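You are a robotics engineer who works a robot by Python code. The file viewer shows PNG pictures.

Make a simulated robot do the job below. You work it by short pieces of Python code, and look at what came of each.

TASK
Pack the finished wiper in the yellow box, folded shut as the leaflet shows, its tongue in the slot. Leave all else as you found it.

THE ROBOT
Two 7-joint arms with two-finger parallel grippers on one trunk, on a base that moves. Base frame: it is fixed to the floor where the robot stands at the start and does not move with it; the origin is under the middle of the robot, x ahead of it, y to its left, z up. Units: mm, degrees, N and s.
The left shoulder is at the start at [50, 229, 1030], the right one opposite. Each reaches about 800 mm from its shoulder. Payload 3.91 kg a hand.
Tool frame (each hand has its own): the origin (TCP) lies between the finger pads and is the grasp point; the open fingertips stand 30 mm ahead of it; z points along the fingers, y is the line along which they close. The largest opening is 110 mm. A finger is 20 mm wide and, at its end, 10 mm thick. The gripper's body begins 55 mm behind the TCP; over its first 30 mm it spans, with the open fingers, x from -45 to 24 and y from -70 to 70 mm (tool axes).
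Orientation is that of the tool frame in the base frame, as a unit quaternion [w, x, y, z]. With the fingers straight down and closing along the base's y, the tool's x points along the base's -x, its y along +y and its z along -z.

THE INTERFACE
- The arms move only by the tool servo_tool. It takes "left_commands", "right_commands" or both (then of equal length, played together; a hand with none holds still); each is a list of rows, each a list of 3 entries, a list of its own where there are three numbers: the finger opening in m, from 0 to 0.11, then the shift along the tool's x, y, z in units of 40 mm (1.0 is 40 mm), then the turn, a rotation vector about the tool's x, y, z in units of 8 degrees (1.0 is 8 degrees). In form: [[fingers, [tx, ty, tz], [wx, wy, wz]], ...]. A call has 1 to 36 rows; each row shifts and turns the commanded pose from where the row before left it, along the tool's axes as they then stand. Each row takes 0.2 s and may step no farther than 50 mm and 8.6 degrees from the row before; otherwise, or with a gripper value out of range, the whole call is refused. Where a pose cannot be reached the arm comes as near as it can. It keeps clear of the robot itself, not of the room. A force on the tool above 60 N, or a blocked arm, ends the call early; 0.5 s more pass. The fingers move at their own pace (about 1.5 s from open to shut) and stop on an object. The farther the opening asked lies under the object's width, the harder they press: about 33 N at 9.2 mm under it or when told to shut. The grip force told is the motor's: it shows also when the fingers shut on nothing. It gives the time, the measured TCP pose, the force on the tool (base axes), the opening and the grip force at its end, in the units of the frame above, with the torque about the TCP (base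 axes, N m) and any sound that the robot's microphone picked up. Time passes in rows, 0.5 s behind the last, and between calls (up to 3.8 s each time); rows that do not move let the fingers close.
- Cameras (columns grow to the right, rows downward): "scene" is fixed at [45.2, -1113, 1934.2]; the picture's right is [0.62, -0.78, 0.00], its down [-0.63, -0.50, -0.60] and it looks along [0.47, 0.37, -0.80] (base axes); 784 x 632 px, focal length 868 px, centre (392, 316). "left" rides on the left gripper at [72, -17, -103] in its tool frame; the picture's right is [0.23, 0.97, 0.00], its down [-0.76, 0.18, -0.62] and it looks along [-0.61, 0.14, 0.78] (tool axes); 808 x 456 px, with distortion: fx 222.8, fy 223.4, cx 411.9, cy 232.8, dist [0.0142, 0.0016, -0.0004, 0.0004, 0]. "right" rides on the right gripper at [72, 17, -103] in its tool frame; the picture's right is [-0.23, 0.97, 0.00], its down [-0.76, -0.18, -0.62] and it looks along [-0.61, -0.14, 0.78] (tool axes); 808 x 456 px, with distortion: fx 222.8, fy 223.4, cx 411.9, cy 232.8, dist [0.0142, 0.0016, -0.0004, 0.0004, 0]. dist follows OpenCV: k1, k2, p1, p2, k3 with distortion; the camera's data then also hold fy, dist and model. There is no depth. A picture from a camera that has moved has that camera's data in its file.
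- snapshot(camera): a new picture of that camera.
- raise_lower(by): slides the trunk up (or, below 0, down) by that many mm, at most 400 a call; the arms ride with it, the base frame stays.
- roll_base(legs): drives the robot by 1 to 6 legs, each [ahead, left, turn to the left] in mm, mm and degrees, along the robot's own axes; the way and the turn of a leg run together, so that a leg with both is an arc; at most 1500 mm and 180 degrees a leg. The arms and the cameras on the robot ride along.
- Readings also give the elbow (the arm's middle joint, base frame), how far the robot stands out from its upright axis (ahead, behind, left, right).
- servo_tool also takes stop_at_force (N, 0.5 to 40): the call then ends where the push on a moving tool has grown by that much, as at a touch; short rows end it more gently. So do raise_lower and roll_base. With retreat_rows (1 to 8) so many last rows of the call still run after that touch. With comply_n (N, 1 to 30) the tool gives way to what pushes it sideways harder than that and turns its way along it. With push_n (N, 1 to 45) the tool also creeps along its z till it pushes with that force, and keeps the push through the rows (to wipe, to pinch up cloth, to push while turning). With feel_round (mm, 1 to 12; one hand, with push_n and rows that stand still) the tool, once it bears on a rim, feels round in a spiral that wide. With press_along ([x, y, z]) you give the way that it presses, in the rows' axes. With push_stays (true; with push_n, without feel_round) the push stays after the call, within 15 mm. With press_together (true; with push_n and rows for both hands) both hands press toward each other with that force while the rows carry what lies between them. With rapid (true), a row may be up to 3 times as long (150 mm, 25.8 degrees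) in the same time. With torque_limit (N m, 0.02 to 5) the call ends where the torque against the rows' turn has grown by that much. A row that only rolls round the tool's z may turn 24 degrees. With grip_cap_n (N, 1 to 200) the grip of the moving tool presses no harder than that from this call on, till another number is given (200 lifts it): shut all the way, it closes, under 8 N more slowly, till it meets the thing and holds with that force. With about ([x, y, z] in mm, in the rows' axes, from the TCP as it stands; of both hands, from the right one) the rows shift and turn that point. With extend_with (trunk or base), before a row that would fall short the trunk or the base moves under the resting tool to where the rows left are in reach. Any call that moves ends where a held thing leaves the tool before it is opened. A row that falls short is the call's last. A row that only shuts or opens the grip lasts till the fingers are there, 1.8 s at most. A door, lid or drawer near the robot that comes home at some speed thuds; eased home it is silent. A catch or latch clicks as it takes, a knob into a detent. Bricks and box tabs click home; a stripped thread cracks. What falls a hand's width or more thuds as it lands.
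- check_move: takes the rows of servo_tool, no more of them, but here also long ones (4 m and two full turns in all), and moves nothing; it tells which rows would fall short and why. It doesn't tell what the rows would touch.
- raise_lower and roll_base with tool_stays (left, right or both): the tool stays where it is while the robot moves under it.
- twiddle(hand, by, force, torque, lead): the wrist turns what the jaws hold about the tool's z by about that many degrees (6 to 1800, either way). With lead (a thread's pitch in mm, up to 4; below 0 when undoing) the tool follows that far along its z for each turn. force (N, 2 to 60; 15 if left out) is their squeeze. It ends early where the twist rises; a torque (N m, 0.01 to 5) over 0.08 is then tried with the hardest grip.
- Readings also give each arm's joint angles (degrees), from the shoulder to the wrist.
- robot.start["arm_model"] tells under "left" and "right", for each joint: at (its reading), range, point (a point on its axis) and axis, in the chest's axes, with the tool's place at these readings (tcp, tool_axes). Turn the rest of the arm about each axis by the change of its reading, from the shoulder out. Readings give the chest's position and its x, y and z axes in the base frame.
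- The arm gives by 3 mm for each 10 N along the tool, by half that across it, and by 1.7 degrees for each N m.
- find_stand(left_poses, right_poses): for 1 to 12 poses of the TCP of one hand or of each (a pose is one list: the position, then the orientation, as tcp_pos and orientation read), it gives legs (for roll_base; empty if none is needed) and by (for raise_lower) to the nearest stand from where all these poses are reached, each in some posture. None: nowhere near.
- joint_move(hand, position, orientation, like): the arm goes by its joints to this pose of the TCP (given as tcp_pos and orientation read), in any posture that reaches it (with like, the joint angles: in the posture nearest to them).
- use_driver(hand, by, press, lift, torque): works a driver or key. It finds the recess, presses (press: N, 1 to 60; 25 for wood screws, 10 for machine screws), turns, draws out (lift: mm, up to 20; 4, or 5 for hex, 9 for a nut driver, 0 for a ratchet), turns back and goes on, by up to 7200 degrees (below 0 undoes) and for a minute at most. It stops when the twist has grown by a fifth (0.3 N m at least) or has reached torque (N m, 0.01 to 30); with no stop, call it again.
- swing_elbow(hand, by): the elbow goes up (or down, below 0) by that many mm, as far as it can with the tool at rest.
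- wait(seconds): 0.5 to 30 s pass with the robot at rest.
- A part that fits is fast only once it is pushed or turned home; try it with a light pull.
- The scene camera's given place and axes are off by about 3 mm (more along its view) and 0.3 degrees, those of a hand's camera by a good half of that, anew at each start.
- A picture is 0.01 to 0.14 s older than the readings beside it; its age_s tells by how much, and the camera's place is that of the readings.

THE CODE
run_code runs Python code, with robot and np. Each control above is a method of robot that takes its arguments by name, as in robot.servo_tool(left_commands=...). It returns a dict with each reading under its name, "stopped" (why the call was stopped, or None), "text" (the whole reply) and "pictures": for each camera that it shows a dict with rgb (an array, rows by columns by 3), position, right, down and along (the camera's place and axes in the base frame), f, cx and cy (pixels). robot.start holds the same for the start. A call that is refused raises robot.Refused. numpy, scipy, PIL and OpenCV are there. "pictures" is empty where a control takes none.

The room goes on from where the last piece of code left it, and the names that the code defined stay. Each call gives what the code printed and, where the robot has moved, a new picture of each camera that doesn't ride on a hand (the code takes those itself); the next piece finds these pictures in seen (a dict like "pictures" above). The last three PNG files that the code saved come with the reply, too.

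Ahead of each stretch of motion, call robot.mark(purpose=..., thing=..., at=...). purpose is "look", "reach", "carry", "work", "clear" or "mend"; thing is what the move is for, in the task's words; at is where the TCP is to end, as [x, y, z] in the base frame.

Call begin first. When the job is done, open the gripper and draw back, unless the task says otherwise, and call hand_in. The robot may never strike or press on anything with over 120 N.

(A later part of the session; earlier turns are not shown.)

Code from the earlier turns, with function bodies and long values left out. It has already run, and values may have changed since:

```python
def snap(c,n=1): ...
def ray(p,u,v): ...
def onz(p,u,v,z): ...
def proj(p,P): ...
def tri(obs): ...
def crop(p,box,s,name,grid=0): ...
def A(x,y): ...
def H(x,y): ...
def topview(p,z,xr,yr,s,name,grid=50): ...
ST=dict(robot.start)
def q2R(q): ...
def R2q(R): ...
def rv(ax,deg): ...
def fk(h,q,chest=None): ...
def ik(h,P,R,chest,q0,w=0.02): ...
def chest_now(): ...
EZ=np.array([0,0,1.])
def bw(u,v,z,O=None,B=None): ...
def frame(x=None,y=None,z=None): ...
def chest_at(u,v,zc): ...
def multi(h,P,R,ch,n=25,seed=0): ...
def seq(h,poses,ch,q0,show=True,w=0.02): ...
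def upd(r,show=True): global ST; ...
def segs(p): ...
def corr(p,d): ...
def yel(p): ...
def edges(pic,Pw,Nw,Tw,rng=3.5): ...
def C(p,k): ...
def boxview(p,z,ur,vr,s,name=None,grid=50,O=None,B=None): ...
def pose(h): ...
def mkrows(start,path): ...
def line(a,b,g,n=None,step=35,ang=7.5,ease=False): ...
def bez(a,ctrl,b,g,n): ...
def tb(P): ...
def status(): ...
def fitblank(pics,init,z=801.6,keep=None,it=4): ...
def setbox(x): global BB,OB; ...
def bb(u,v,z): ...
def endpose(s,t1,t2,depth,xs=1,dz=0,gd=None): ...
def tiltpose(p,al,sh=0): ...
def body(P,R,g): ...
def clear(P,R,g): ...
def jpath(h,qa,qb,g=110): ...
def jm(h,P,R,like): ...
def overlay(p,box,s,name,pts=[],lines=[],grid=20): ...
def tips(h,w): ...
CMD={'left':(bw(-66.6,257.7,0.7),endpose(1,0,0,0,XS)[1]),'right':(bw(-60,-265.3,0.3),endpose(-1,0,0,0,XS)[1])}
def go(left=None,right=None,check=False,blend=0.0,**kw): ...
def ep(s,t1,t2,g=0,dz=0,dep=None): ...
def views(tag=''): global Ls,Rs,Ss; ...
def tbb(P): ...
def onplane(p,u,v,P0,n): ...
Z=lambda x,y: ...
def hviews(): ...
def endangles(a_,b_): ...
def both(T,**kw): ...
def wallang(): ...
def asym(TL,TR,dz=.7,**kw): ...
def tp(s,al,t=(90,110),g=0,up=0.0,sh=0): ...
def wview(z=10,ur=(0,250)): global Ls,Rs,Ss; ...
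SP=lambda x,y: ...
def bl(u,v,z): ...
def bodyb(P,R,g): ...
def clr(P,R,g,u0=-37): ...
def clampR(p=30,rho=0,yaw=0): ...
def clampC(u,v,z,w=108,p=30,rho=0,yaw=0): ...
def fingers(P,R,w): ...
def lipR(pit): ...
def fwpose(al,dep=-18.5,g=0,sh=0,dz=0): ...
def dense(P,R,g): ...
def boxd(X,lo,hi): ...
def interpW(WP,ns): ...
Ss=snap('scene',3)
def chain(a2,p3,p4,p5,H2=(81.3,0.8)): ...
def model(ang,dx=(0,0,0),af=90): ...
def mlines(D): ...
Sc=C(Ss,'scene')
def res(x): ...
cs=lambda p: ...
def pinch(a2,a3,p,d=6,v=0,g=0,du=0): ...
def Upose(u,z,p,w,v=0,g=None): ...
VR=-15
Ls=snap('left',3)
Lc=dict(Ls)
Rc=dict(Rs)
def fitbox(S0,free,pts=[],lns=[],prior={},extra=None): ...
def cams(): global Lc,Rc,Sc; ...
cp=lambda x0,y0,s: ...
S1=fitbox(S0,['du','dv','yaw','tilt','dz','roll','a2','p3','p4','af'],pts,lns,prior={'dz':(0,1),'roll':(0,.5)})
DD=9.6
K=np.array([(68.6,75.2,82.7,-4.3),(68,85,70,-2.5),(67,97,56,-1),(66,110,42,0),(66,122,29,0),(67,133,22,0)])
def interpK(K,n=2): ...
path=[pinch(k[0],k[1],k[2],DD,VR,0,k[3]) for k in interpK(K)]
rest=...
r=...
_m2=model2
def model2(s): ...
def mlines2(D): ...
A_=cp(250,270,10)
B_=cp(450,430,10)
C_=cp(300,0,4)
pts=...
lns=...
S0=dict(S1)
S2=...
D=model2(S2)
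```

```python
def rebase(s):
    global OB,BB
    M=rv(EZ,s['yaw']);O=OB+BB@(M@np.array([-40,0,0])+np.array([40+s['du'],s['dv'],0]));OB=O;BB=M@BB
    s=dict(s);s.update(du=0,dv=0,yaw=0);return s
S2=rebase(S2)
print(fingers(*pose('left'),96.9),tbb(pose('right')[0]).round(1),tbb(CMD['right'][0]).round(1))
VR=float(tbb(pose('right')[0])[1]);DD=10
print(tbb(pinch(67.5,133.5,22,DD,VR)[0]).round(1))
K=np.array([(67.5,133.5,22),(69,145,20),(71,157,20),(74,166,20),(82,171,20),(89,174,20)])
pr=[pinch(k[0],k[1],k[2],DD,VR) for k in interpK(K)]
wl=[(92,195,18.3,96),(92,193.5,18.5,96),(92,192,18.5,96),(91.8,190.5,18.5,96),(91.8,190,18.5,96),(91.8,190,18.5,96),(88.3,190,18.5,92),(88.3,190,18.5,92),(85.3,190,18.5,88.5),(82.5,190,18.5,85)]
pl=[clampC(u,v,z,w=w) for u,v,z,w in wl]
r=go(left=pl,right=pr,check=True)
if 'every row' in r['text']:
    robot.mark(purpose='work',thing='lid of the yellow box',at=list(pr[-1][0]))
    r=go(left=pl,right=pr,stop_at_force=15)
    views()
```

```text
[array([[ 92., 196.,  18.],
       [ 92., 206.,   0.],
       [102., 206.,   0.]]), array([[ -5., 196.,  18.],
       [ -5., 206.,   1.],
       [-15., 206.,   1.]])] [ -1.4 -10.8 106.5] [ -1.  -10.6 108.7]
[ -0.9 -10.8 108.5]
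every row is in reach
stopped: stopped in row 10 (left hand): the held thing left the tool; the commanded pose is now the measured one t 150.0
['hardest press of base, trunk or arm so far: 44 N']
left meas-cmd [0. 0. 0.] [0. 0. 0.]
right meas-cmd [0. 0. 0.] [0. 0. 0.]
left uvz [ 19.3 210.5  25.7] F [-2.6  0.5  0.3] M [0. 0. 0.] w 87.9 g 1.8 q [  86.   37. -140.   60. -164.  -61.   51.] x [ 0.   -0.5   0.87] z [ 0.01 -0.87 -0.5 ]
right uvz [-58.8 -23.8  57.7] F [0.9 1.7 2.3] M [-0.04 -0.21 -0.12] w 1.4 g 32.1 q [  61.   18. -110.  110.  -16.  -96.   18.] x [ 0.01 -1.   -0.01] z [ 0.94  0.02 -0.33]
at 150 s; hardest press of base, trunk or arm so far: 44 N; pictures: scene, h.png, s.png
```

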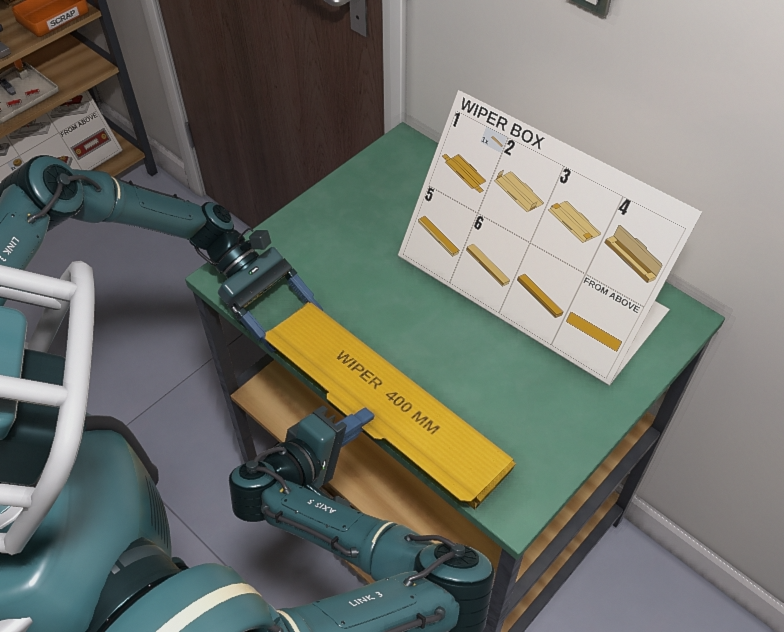

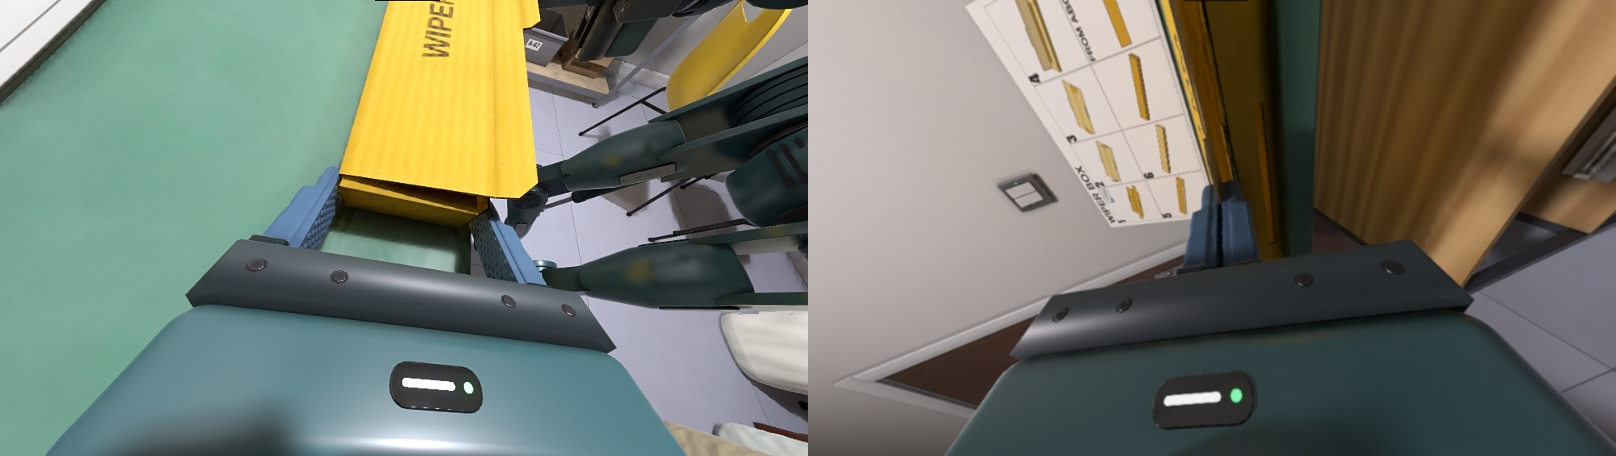

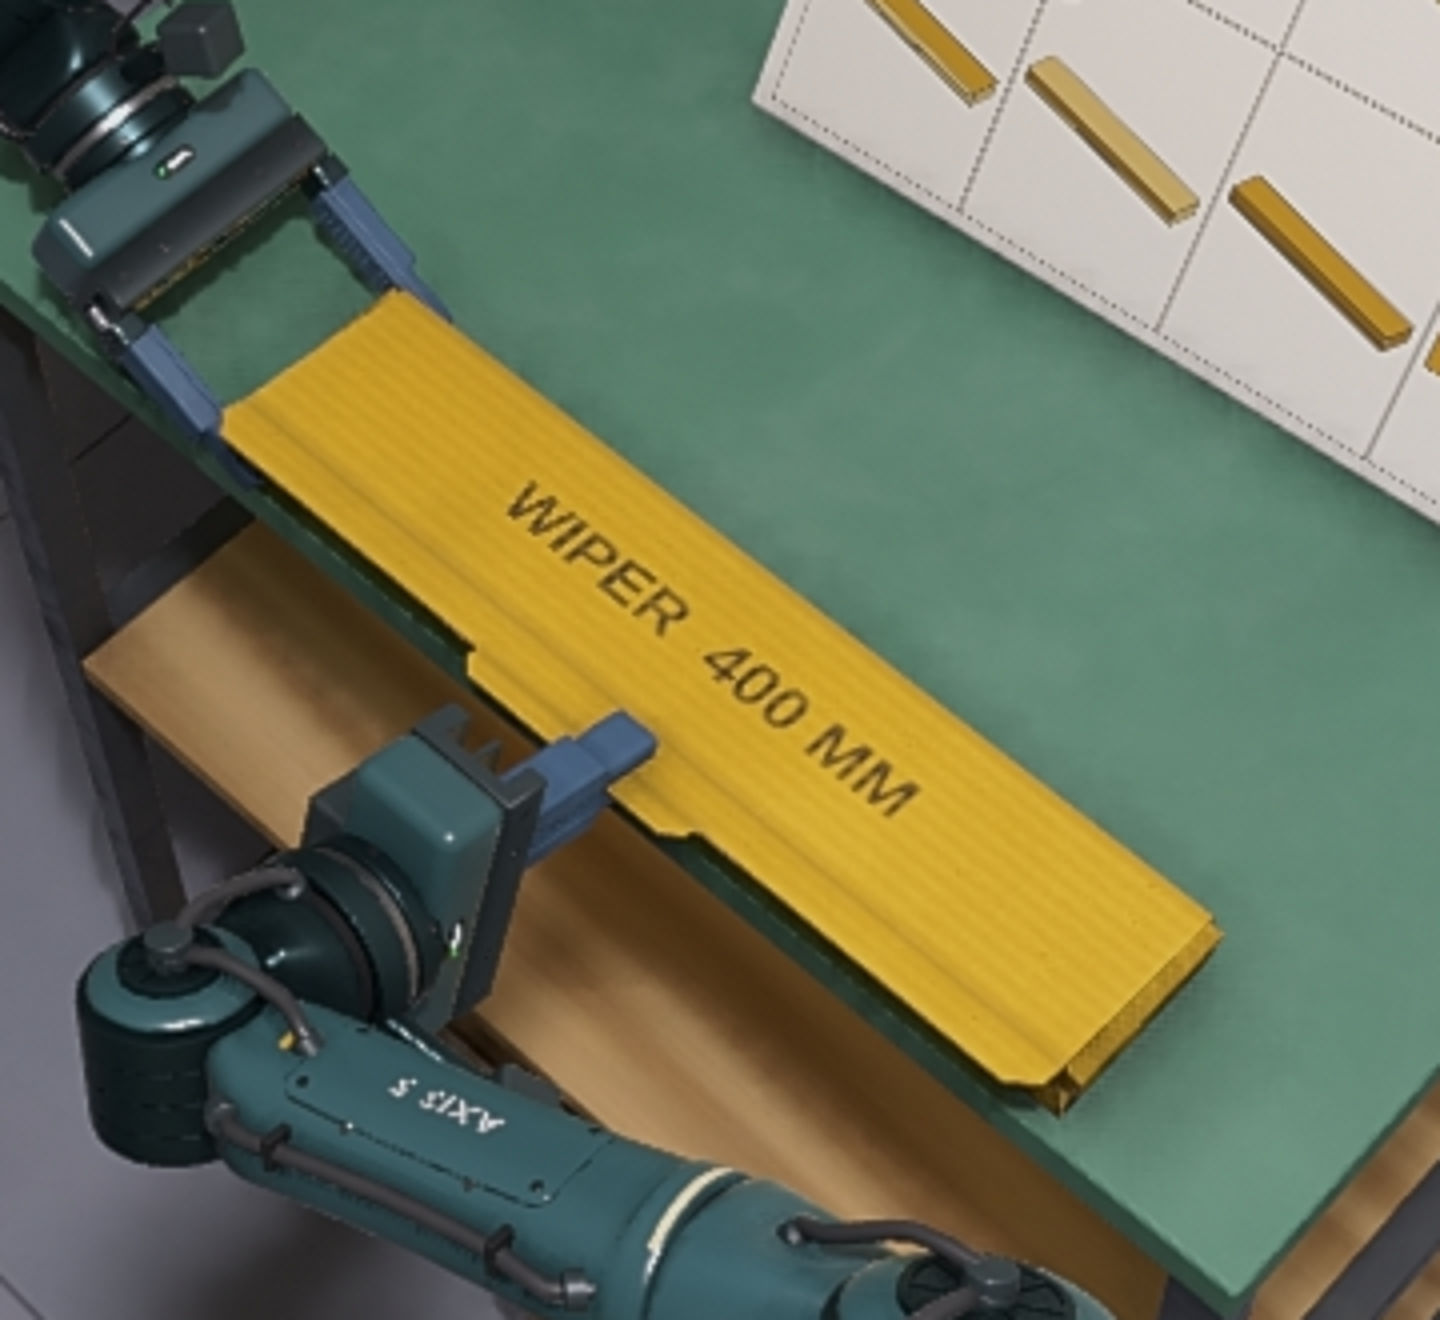

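```python
Ls=snap('left',3);Rs=snap('right',3)
crop(Ss,(470,440,530,520),12,'a.png');crop(Rs,(340,0,540,280),4,'b.png');crop(Ls,(310,0,570,260),4,'c.png')
print(fingers(*pose('left'),87.9),fingers(*pose('right'),1.4))
```

```text
[array([[ 83., 190.,  20.],
       [ 83., 200.,   2.],
       [ 93., 200.,   2.]]), array([[ -5., 189.,  19.],
       [ -5., 199.,   2.],
       [-15., 199.,   2.]])] [array([[-12., -23.,  48.],
       [-12.,  -3.,  49.],
       [ -9.,  -3.,  58.]]), array([[-13., -23.,  47.],
       [-13.,  -3.,  47.],
       [-16.,  -3.,  38.]])]
at 150 s; hardest press of base, trunk or arm so far: 44 N; pictures: a.png, b.png, c.png
```

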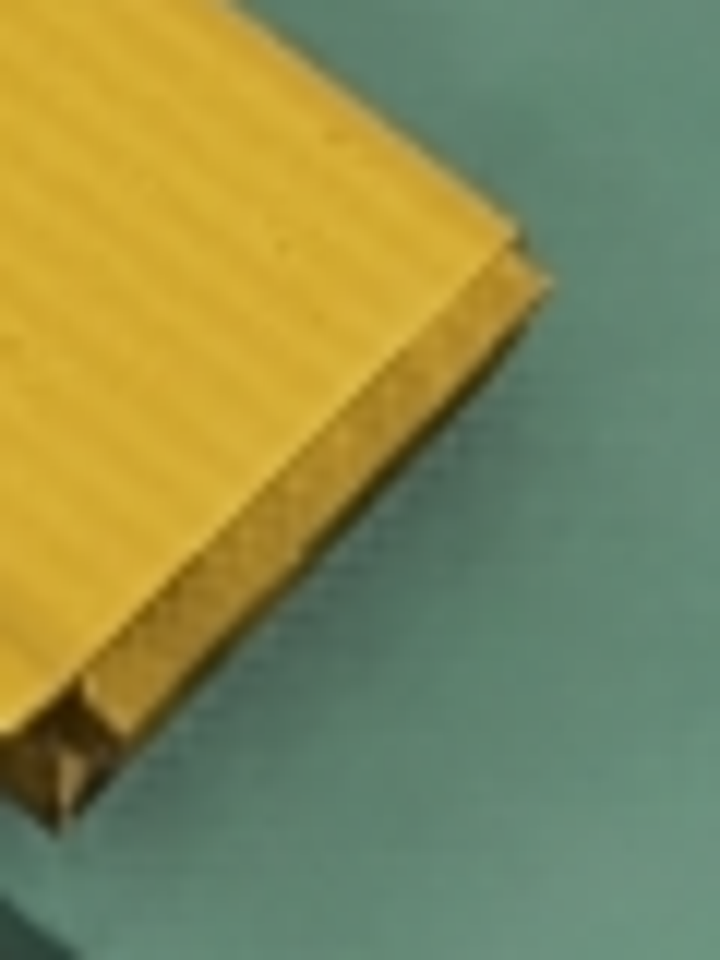

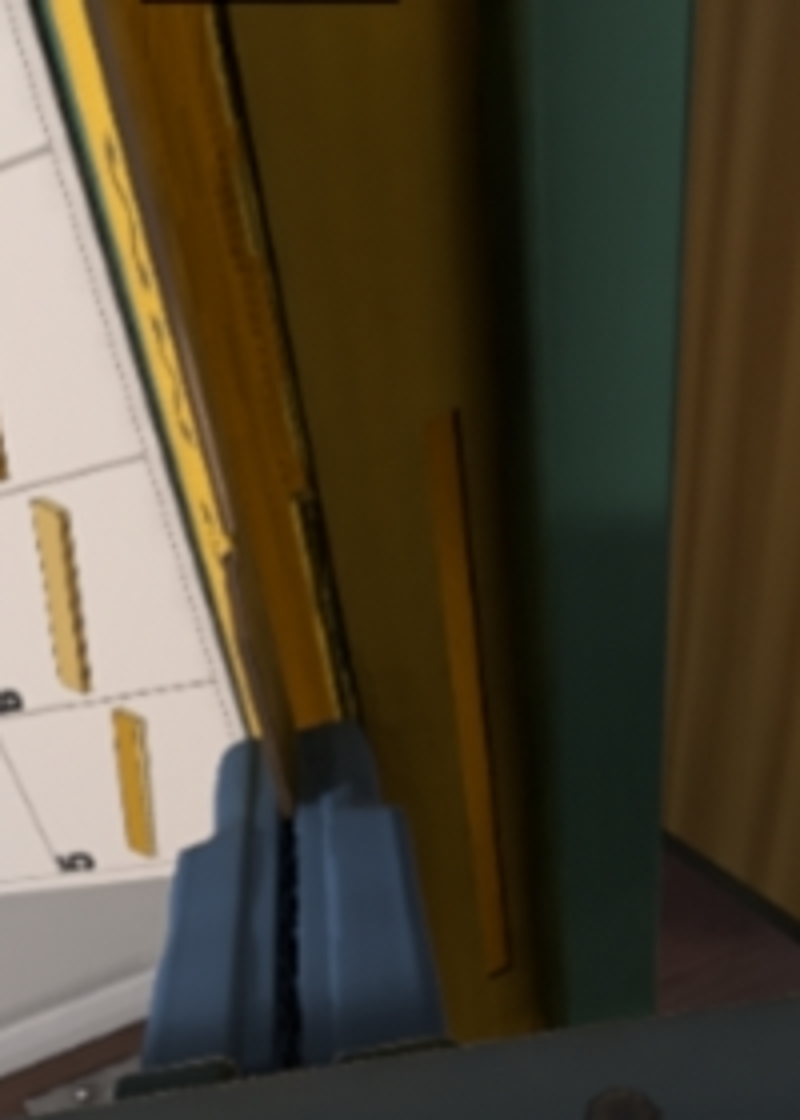

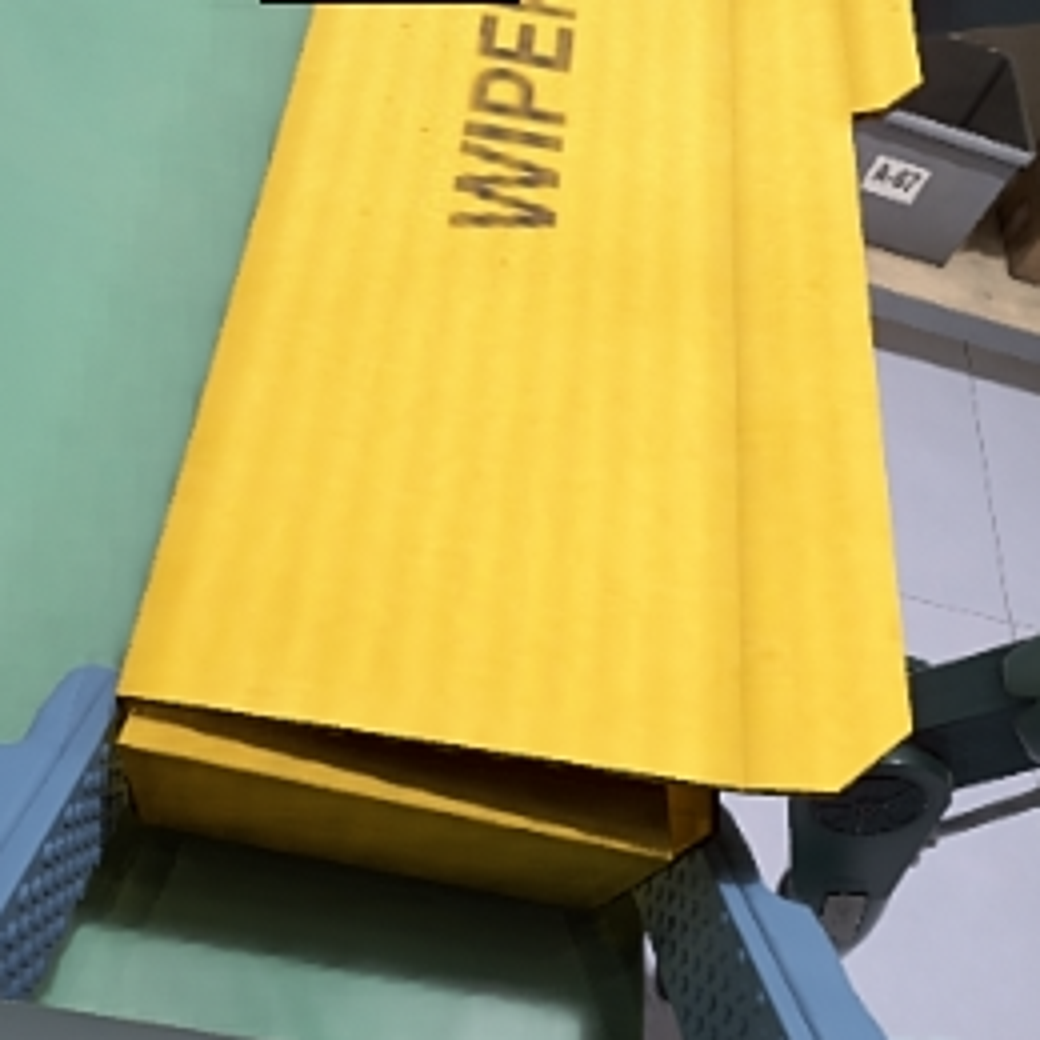

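```python
CMD['left']=pose('left');CMD['right']=pose('right')
cams();B_=cp(470,440,12);R_=cp(340,0,4);C_=cp(310,0,4)
pts=[(Sc,'H3L',SP(397,288),.7),(Sc,'chL',SP(220,412),.7),(Sc,'H5L',SP(221,442),.7),(Sc,'tbL',SP(474,649),.7),(Sc,'tbR',SP(694,833),.7),(Sc,'H5R',SP(1003,1081),.7),(Sc,'chR',SP(1044,1083),.7),
(Sc,'H3R',B_(524,236),1),(Sc,'HdbR',B_(553,282),1),(Sc,'HdfR',B_(128,738),1),(Sc,'H1R',B_(62,832),1),(Sc,'fwR',B_(62,755),.5),
(Lc,'H3L',C_(120,697),.5),(Lc,'H4L',C_(745,789),.4),(Lc,'chL',C_(840,793),.4),(Lc,'H5L',C_(912,732),.4),(Lc,'fwL',C_(716,832),.5),(Lc,'HdbL',C_(117,743),.5),(Lc,'HdfL',C_(670,860),.5),(Lc,'e0fL',C_(592,908),.5),(Lc,'e0bL',C_(140,822),.4),(Lc,'tbL',C_(851,115),.4),(Lc,'ttL',C_(922,84),.4),
(Rc,'s0R',R_(459,408),.4),(Rc,'s1R',R_(428,418),.4),(Rc,'s0L',R_(511,969),.4)]
lns=[(Lc,('H3L','H3R'),C_(314,0),.5),(Rc,('fwL','fwR'),R_(228,10),.4),(Rc,('fwL','fwR'),R_(355,700),.4),(Rc,('H5L','H5R'),R_(100,10),.3)]
S0=dict(S2);S0.update(a2=88,p3=85,p4=-14,eL=82,dL=90,eR=78,dR=90)
S3=fitbox(S0,['du','dv','yaw','tilt','dz','roll','a2','p3','p4','af','eL','eR'],pts,lns,prior={'dz':(0,1),'roll':(0,.5)})
D=model2(S3)
for k in ['H1','H2','H3','H4','H5','fw','Hdf','s0','s1']: print(k,tbb(D[k+'L']).round(1),tbb(D[k+'R']).round(1))
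overlay(Rc,(340,0,540,280),4,'a.png',lines=mlines(D),grid=0);overlay(Lc,(310,0,570,260),4,'b.png',lines=mlines2(D),grid=0)
```

```text
{'du': (1.0, 0.6), 'dv': (-1.6, 0.5), 'yaw': (0.0, 0.1), 'tilt': (0.4, 0.8), 'dz': (-0.5, 0.6), 'roll': (0.1, 0.2), 'a2': (91.7, 1.3), 'p3': (81.4, 1.5), 'p4': (-11.9, 5.0), 'af': (82.4, 2.2), 'eL': (80.0, 1.7), 'eR': (79.5, 1.9)}
[ 1.   0.6  0.4  0.1 -0.2 -0.9  1.1  0.4  0.7 -0.4  0.4  0.5  0.2  0.8  0.3  0.3  0.2 -0.2 -0.2  0.2  0.2  0.4 -0.1 -0.5 -0.5  0.3  0.   0.6  0.4  0.5  0.7
  0.4  0.3  0.5 -0.4 -0.2  0.6  0.2 -0.2  0.1 -0.  -0.5  0.1 -0.2  0.1  0.7 -0.   0.  -0.7  0.5  0.5 -0.4 -0.2  0.7 -0.2  0.7 -0.5  0.2]
H1 [ -0.8 206.    0.7] [  -0.5 -209.2   -0.1]
H2 [ 82.1 206.1   1.3] [  82.4 -209.1    0.5]
H3 [ 80.9 206.   35.3] [  81.1 -209.2   34.5]
H4 [ -3.1 205.9  44.9] [  -2.8 -209.3   44.1]
H5 [-24.3 195.9  51.9] [ -24.1 -199.3   51.2]
fw [ -5.4 205.9  33.7] [  -5.1 -209.3   32.9]
Hdf [  0.6 210.7  32.2] [   0.9 -214.3   31.4]
s0 [-1.7 55.4  7.6] [ -1.6 -58.6   7.3]
s1 [-2.6 55.4 14.3] [ -2.6 -58.6  14.1]
at 150 s; hardest press of base, trunk or arm so far: 44 N; pictures: a.png, b.png
```

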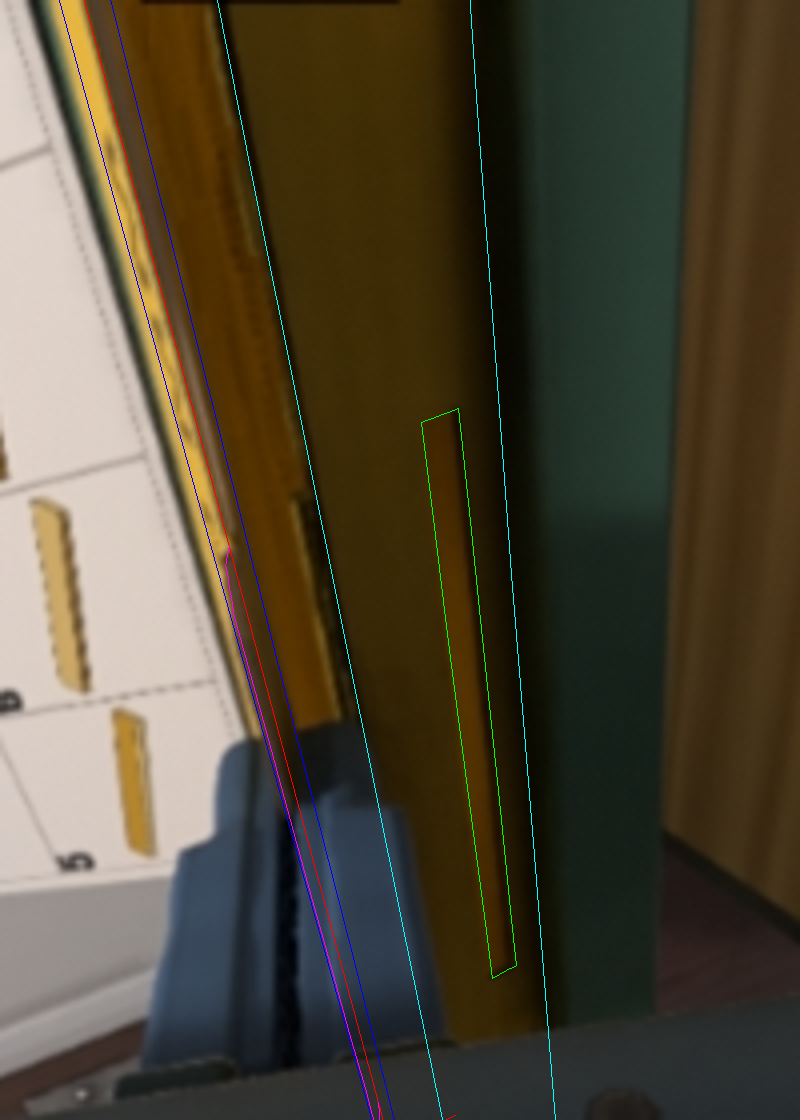

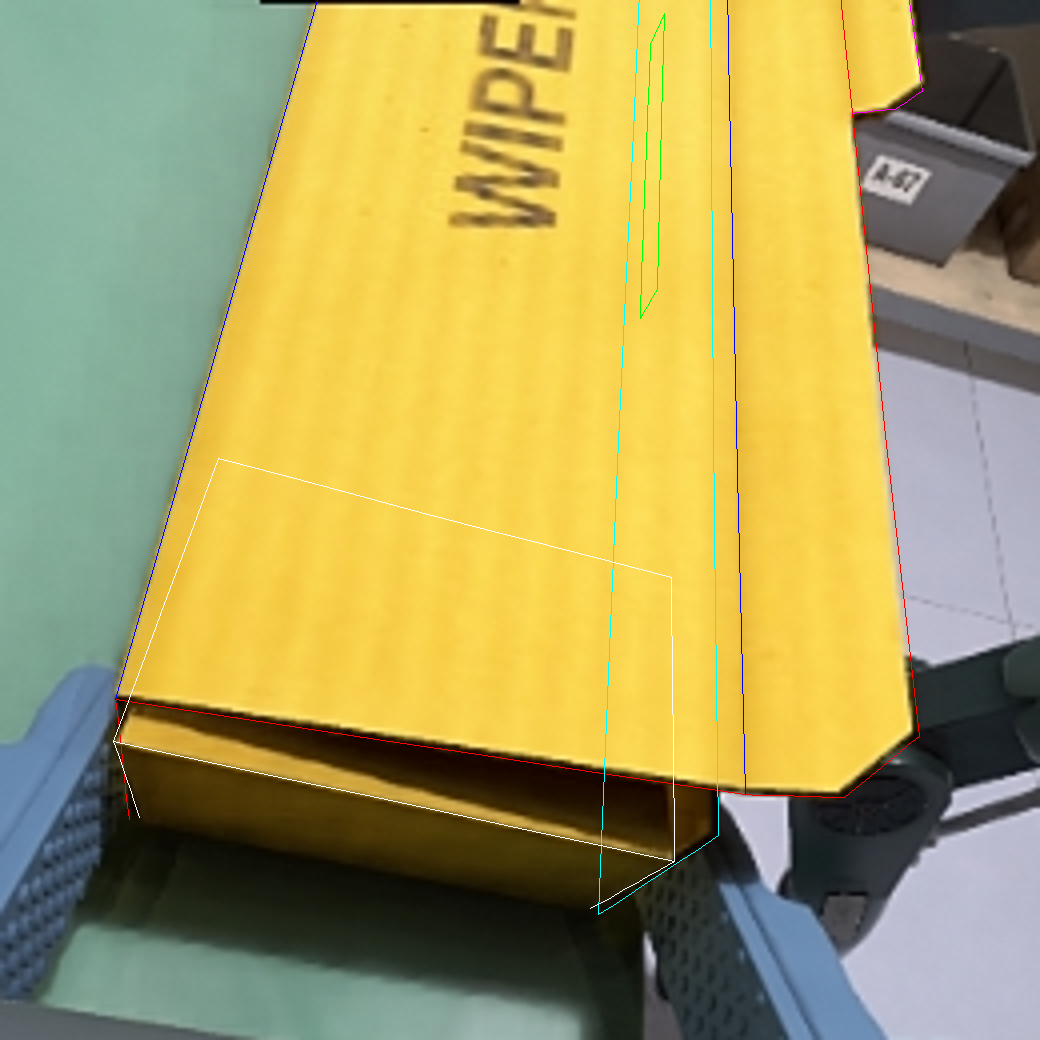

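```python
S3=rebase(S3)
VR=float(tbb(pose('right')[0])[1]);print(VR,fingers(*pose('right'),1.4))
pl=[clampC(82.1,190,18.8,w=84.5)]*3;pl=[(p[0],p[1],82.5) for p in pl]
pr=[pinch(90,174.5,20,DD,VR),pinch(90,175.5,20,DD,VR),pinch(90,176,20,DD,VR)]
U=[(-12,45,21,10),(-9,43.5,28,21),(-4,42,36,32),(1,41,44,41),(4.5,40.3,52,49),(6,40,60,54),(6,40,68,54),(6,40,76,54),(6,40,84,54),(6,40,91,54),(6,40,96,54)]
pr+=[Upose(u,z,p,w,VR) for u,z,p,w in U]
pl+=[pl[-1]]*(len(pr)-len(pl))
r=go(left=pl,right=pr,check=True)
if 'every row' in r['text']:
    robot.mark(purpose='reach',thing='tongue of the box lid',at=list(pr[-1][0]))
    r=go(left=pl,right=pr)
    views();print(fingers(*pose('right'),ST['right_width']))
```

```text
-11.31981886302007 [array([[-13., -21.,  48.],
       [-13.,  -1.,  49.],
       [-10.,  -1.,  58.]]), array([[-13., -21.,  47.],
       [-14.,  -1.,  47.],
       [-17.,  -1.,  38.]])]
every row is in reach
stopped: None t 153.5
['hardest press of base, trunk or arm so far: 44 N']
left meas-cmd [ 1.4  0.1 -0.7] [-0.2 -0.2  0.2]
right meas-cmd [ 0.9 -0.3  0.3] [0.  0.3 0.1]
left uvz [ 22.3 209.2  24.4] F [-0.1  0.6  0. ] M [ 0.04 -0.06  0.16] w 83.7 g 3.4 q [  86.   36. -140.   59. -164.  -61.   51.] x [ 0.   -0.5   0.87] z [ 0.01 -0.87 -0.5 ]
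right uvz [-34.  -23.9  73. ] F [-1.1 -0.3  2.3] M [-0.01 -0.04 -0.01] w 53.6 g 0.1 q [ 69.  13. -78.  80.  74. -95. -26.] x [ 0.01 -1.   -0.  ] z [-0.11  0.   -0.99]
[array([[  7., -21.,  40.],
       [  6.,  -1.,  40.],
       [ 16.,  -1.,  39.]]), array([[-47., -22.,  46.],
       [-47.,  -2.,  46.],
       [-57.,  -2.,  47.]])]
at 153 s; hardest press of base, trunk or arm so far: 44 N; pictures: scene, h.png, s.png
```

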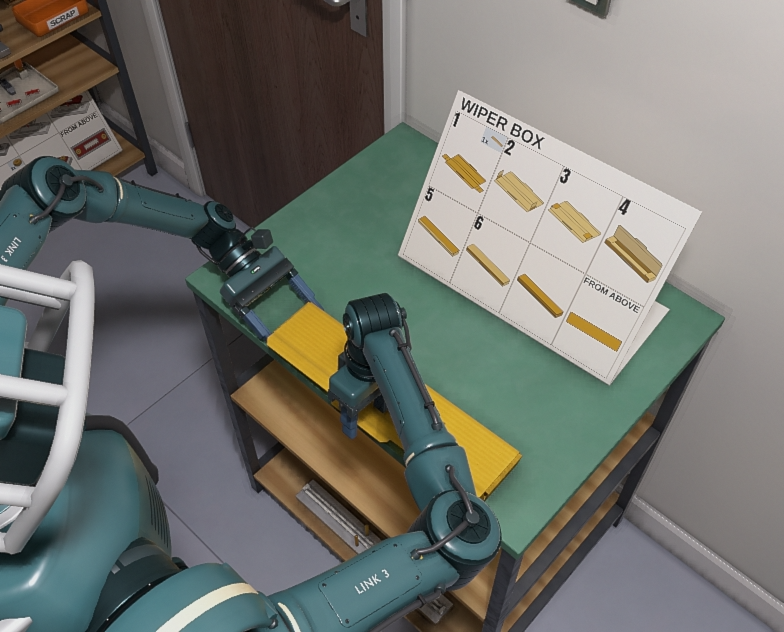

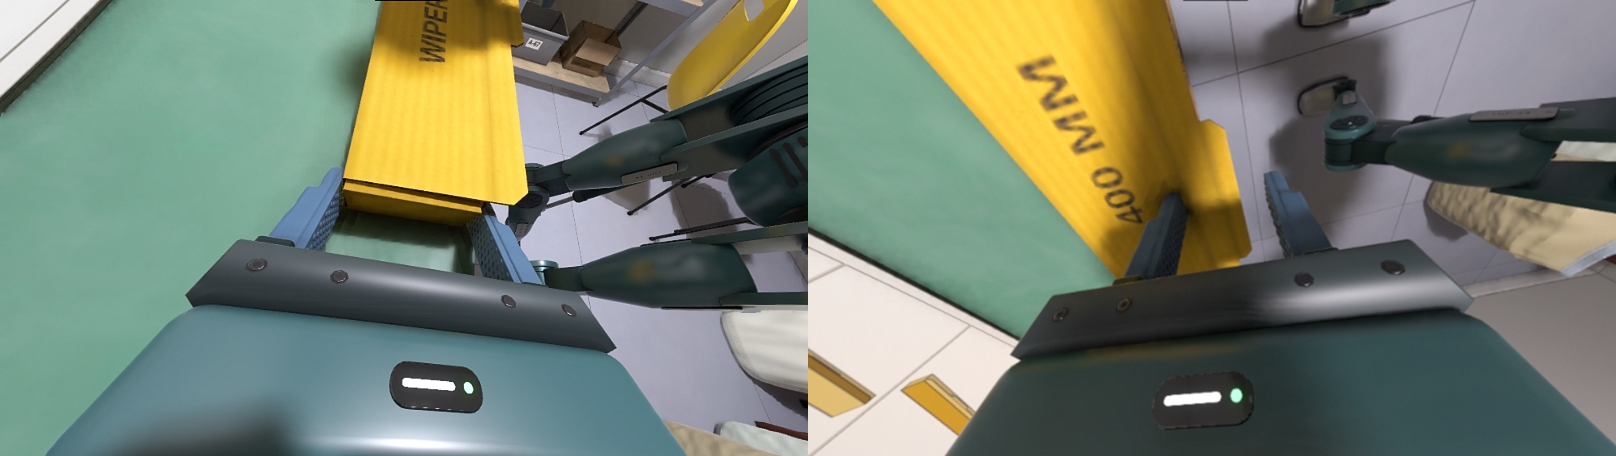

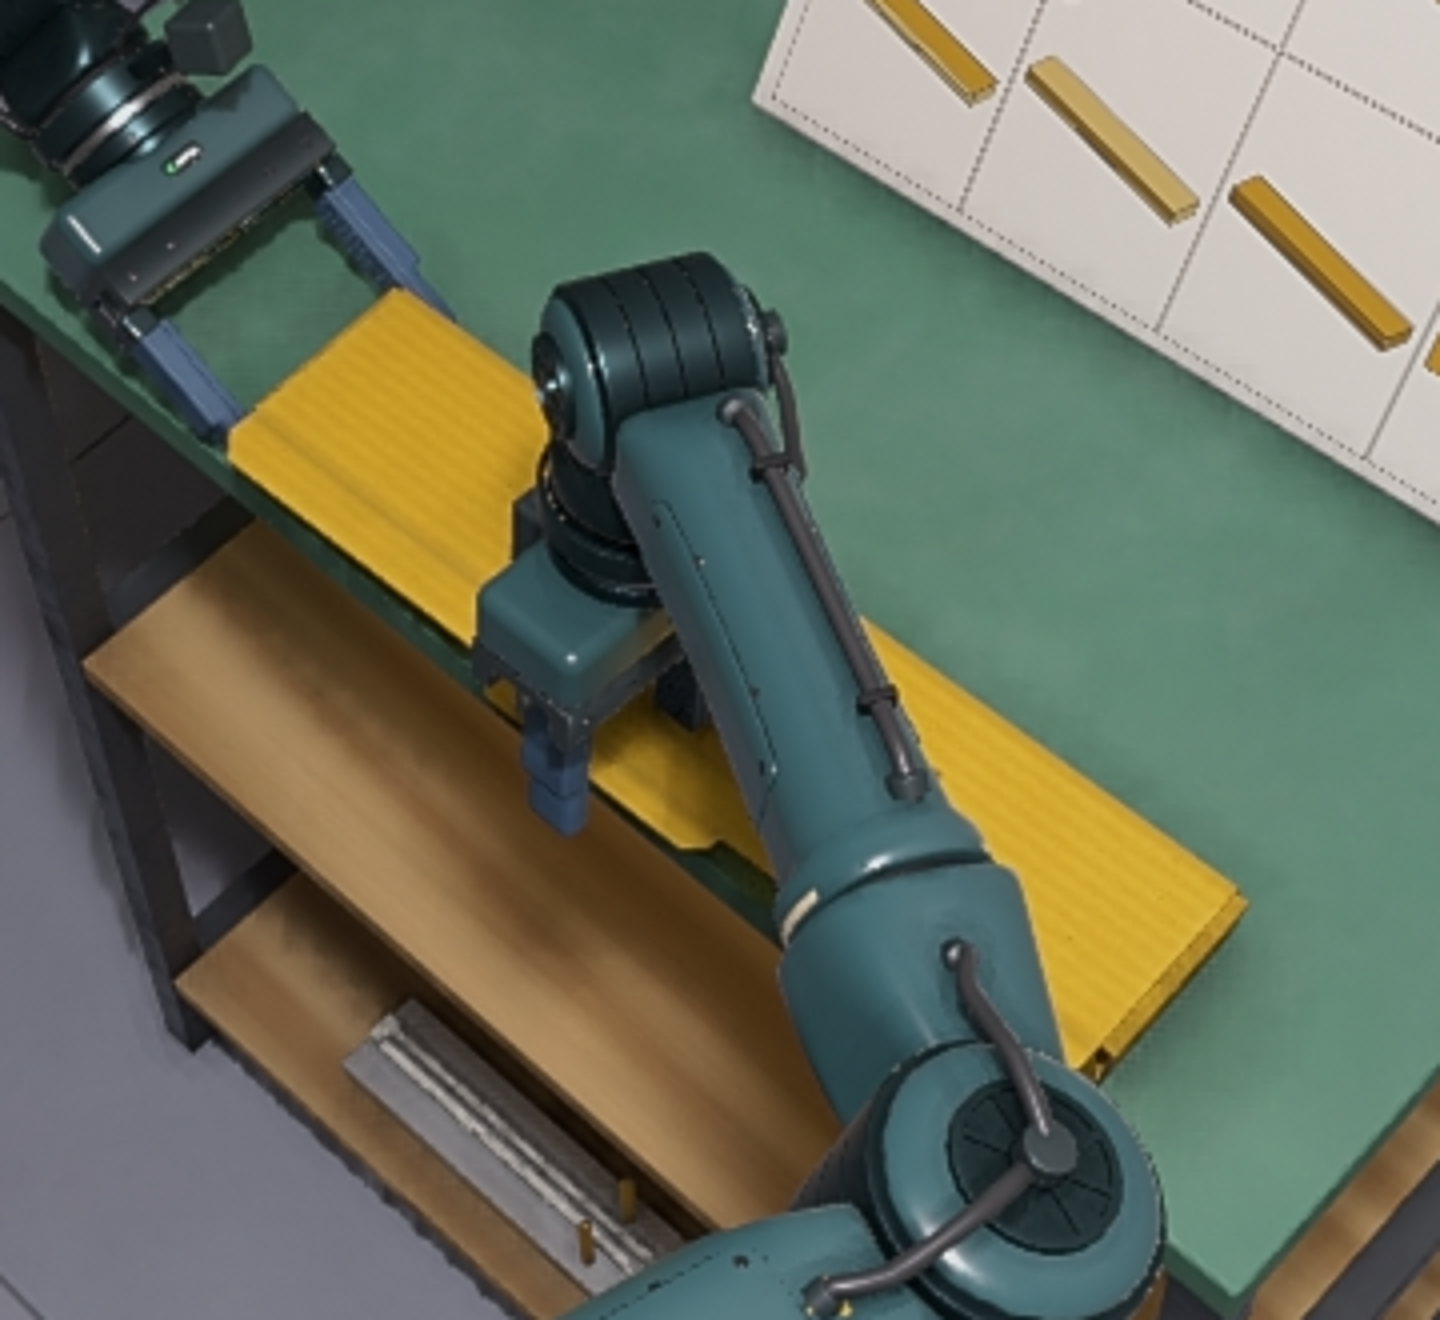

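```python
Ls=snap('left',3);Rs=snap('right',3)
crop(Ss,(470,435,530,515),12,'a.png');crop(Rs,(260,0,540,280),4,'b.png');crop(Ls,(310,0,570,260),4,'c.png')
```

```text
at 153 s; hardest press of base, trunk or arm so far: 44 N; pictures: a.png, b.png, c.png
```

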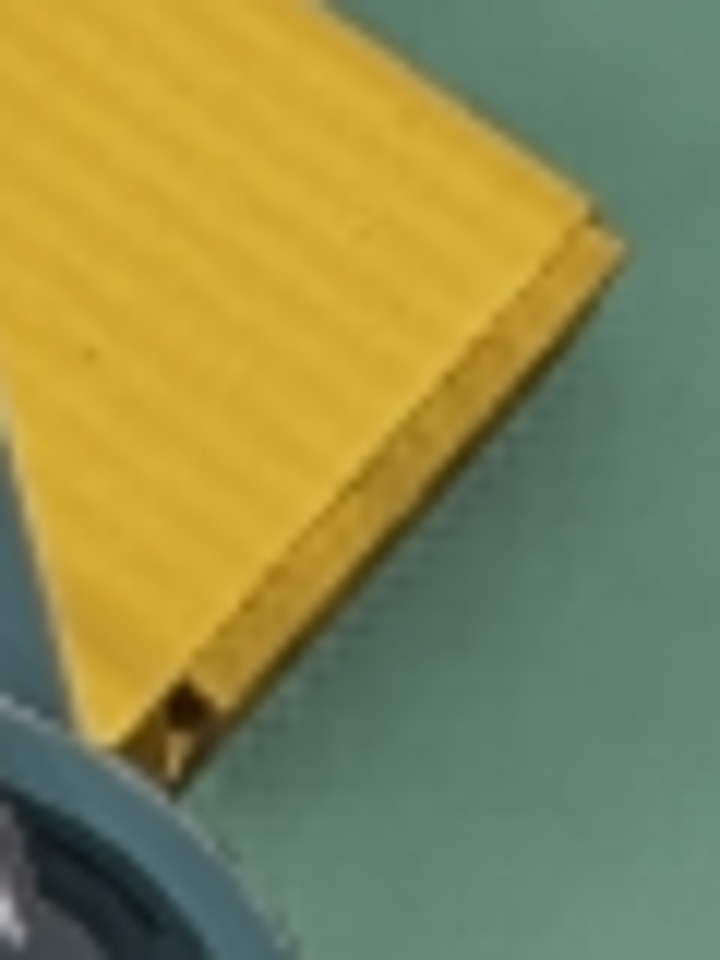

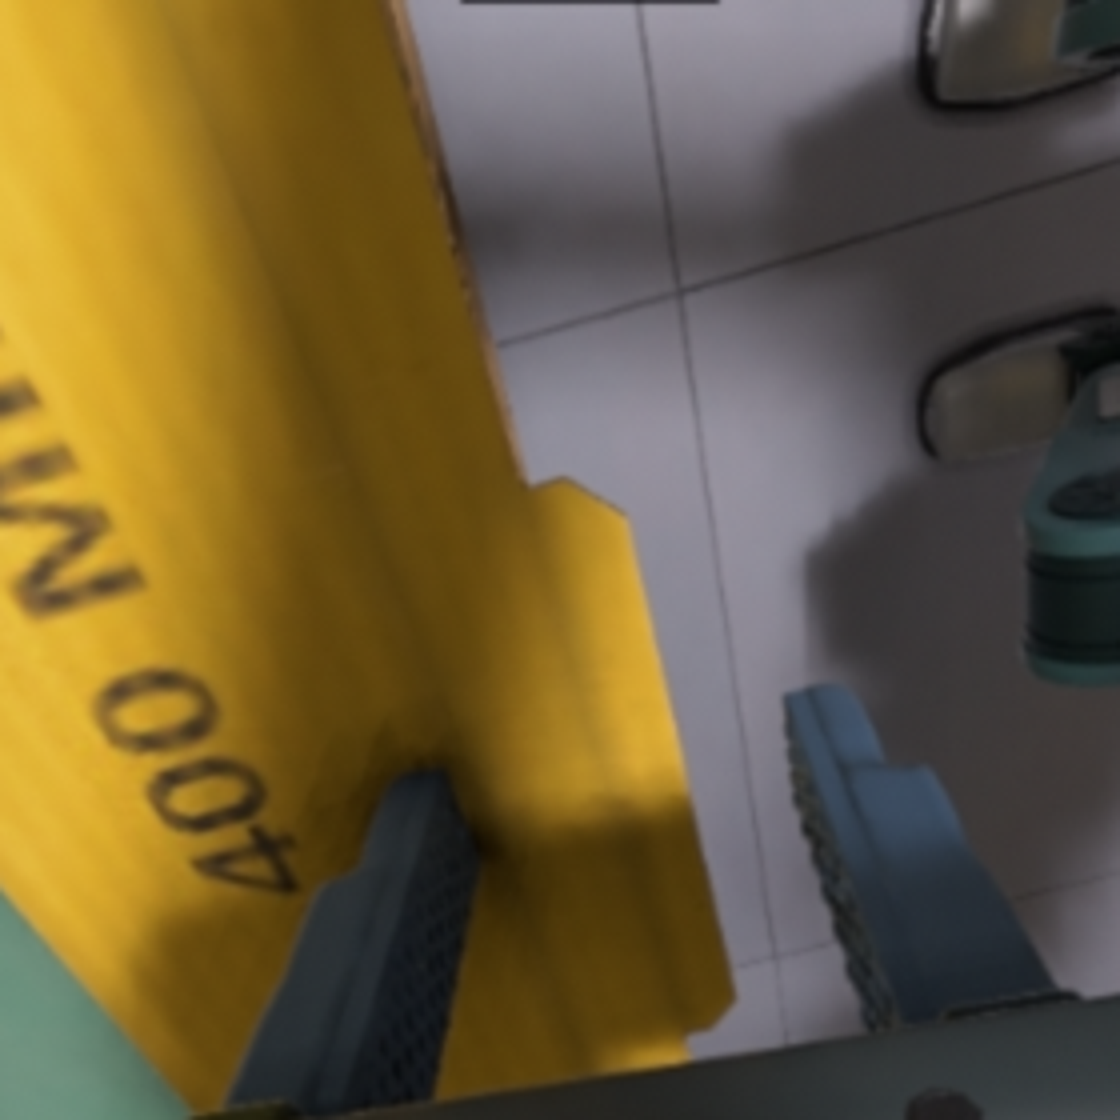

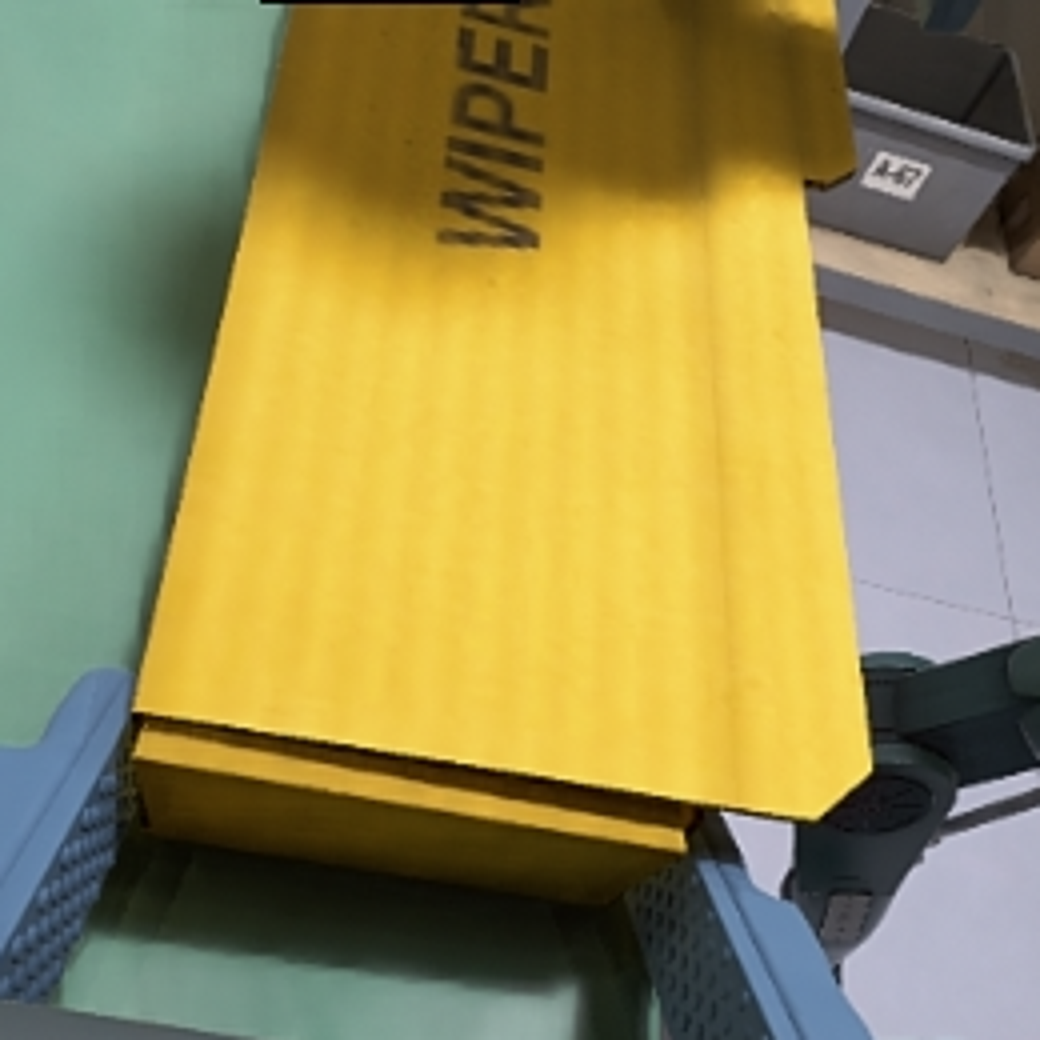

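```python
cams();B_=cp(470,435,12);R_=cp(260,0,4);C_=cp(310,0,4)
pts=[(Sc,'H3L',SP(398,288),.7),(Sc,'chL',SP(229,432),.7),(Sc,'H5L',SP(229,461),.7),(Sc,'tbR',SP(722,841),.7),(Sc,'ttR',SP(683,849),.7),
(Sc,'H3R',B_(600,205),1),(Sc,'HdbR',B_(630,243),1),(Sc,'HdfR',B_(225,712),1),(Sc,'H1R',B_(172,797),1),
(Lc,'H3L',C_(134,715),.5),(Lc,'H4L',C_(738,810),.4),(Lc,'chL',C_(820,820),.4),(Lc,'H5L',C_(872,772),.4),(Lc,'fwL',C_(697,818),.4),(Lc,'HdbL',C_(132,757),.5),(Lc,'HdfL',C_(686,852),.5),(Lc,'e0fL',C_(610,905),.5),(Lc,'e0bL',C_(150,836),.4),(Lc,'tbL',C_(803,183),.4),(Lc,'ttL',C_(856,172),.4),
(Rc,'tbR',R_(529,487),.4),(Rc,'ttR',R_(628,516),.4),(Rc,'ttL',R_(736,995),.4),(Rc,'tbL',R_(686,1035),.4)]
lns=[(Lc,('H3L','H3R'),C_(292,0),.5),(Rc,('H5L','H5R'),R_(388,5),.3),(Rc,('H4L','H4R'),R_(300,360),.2)]
S0=dict(S3);S0.update(a2=90,p3=88,p4=0,af=90)
S4=fitbox(S0,['du','dv','yaw','tilt','dz','roll','a2','p3','p4','p5','af','eL','eR'],pts,lns,prior={'dz':(0,1),'roll':(0,.5),'tilt':(0,.5)})
S4=rebase(S4);D=model2(S4)
for k in ['H1','H2','H3','H4','H5','tt','fw','Hdf']: print(k,tbb(D[k+'L']).round(1),tbb(D[k+'R']).round(1))
print(fingers(*pose('left'),83.7),fingers(*pose('right'),53.6))
P,R=pose('right');tp=[(np.array([P+R@np.array([x,s*26.8,30]) for x in(10,-10) for s in(1,-1)]),(0,255,0))]
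overlay(Rc,(260,0,540,280),4,'a.png',pts=tp,lines=mlines(D),grid=0);overlay(Lc,(310,0,570,260),4,'b.png',lines=mlines2(D),grid=0)
```

```text
{'du': (8.5, 0.6), 'dv': (-0.3, 0.6), 'yaw': (2.1, 0.1), 'tilt': (0.0, 0.4), 'dz': (0.3, 0.8), 'roll': (0.1, 0.3), 'a2': (92.7, 1.2), 'p3': (84.8, 1.7), 'p4': (3.2, 6.9), 'p5': (-7.5, 10.3), 'af': (92.3, 2.9), 'eL': (80.7, 1.7), 'eR': (79.5, 1.9)}
[ 0.8  0.2 -0.1 -0.1 -0.2  0.1 -0.4 -0.6  0.5  0.3  0.1  0.   0.2 -0.2  0.2 -0.3 -0.8  1.1 -0.1  0.4  0.3  0.1  0.   0.6  0.3  0.6 -0.   0.3 -0.4 -0.1  0.5
  0.1 -0.8 -0.2  0.2 -0.5 -0.1 -0.2  0.4  0.1 -0.5  0.5 -0.7 -1.2  0.7  0.7  0.3 -0.6 -0.3  0.6  0.   0.3  0.1  0.1]
H1 [ -1.6 207.6   1.3] [  -1.6 -207.6    0.9]
H2 [ 81.3 207.6   1.4] [  81.3 -207.6    0.9]
H3 [ 79.7 207.6  35.3] [  79.7 -207.6   34.9]
H4 [ -4.7 207.6  39. ] [  -4.7 -207.6   38.6]
H5 [-27.1 197.6  38.7] [ -27.1 -197.6   38.3]
tt [-39.8  50.   40.1] [-39.8 -50.   40. ]
fw [ -0.3 207.6  34.6] [  -0.3 -207.6   34.1]
Hdf [ -0.  211.9  32.9] [  -0.  -212.7   32.3]
[array([[ 82., 189.,  18.],
       [ 82., 199.,   1.],
       [ 92., 199.,   1.]]), array([[ -2., 192.,  18.],
       [ -2., 202.,   1.],
       [-12., 202.,   1.]])] [array([[ -3., -20.,  40.],
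       [ -2.,   0.,  40.],
       [  8.,  -0.,  39.]]), array([[-56., -18.,  46.],
       [-55.,   2.,  46.],
       [-65.,   2.,  47.]])]
at 153 s; hardest press of base, trunk or arm so far: 44 N; pictures: a.png, b.png
```

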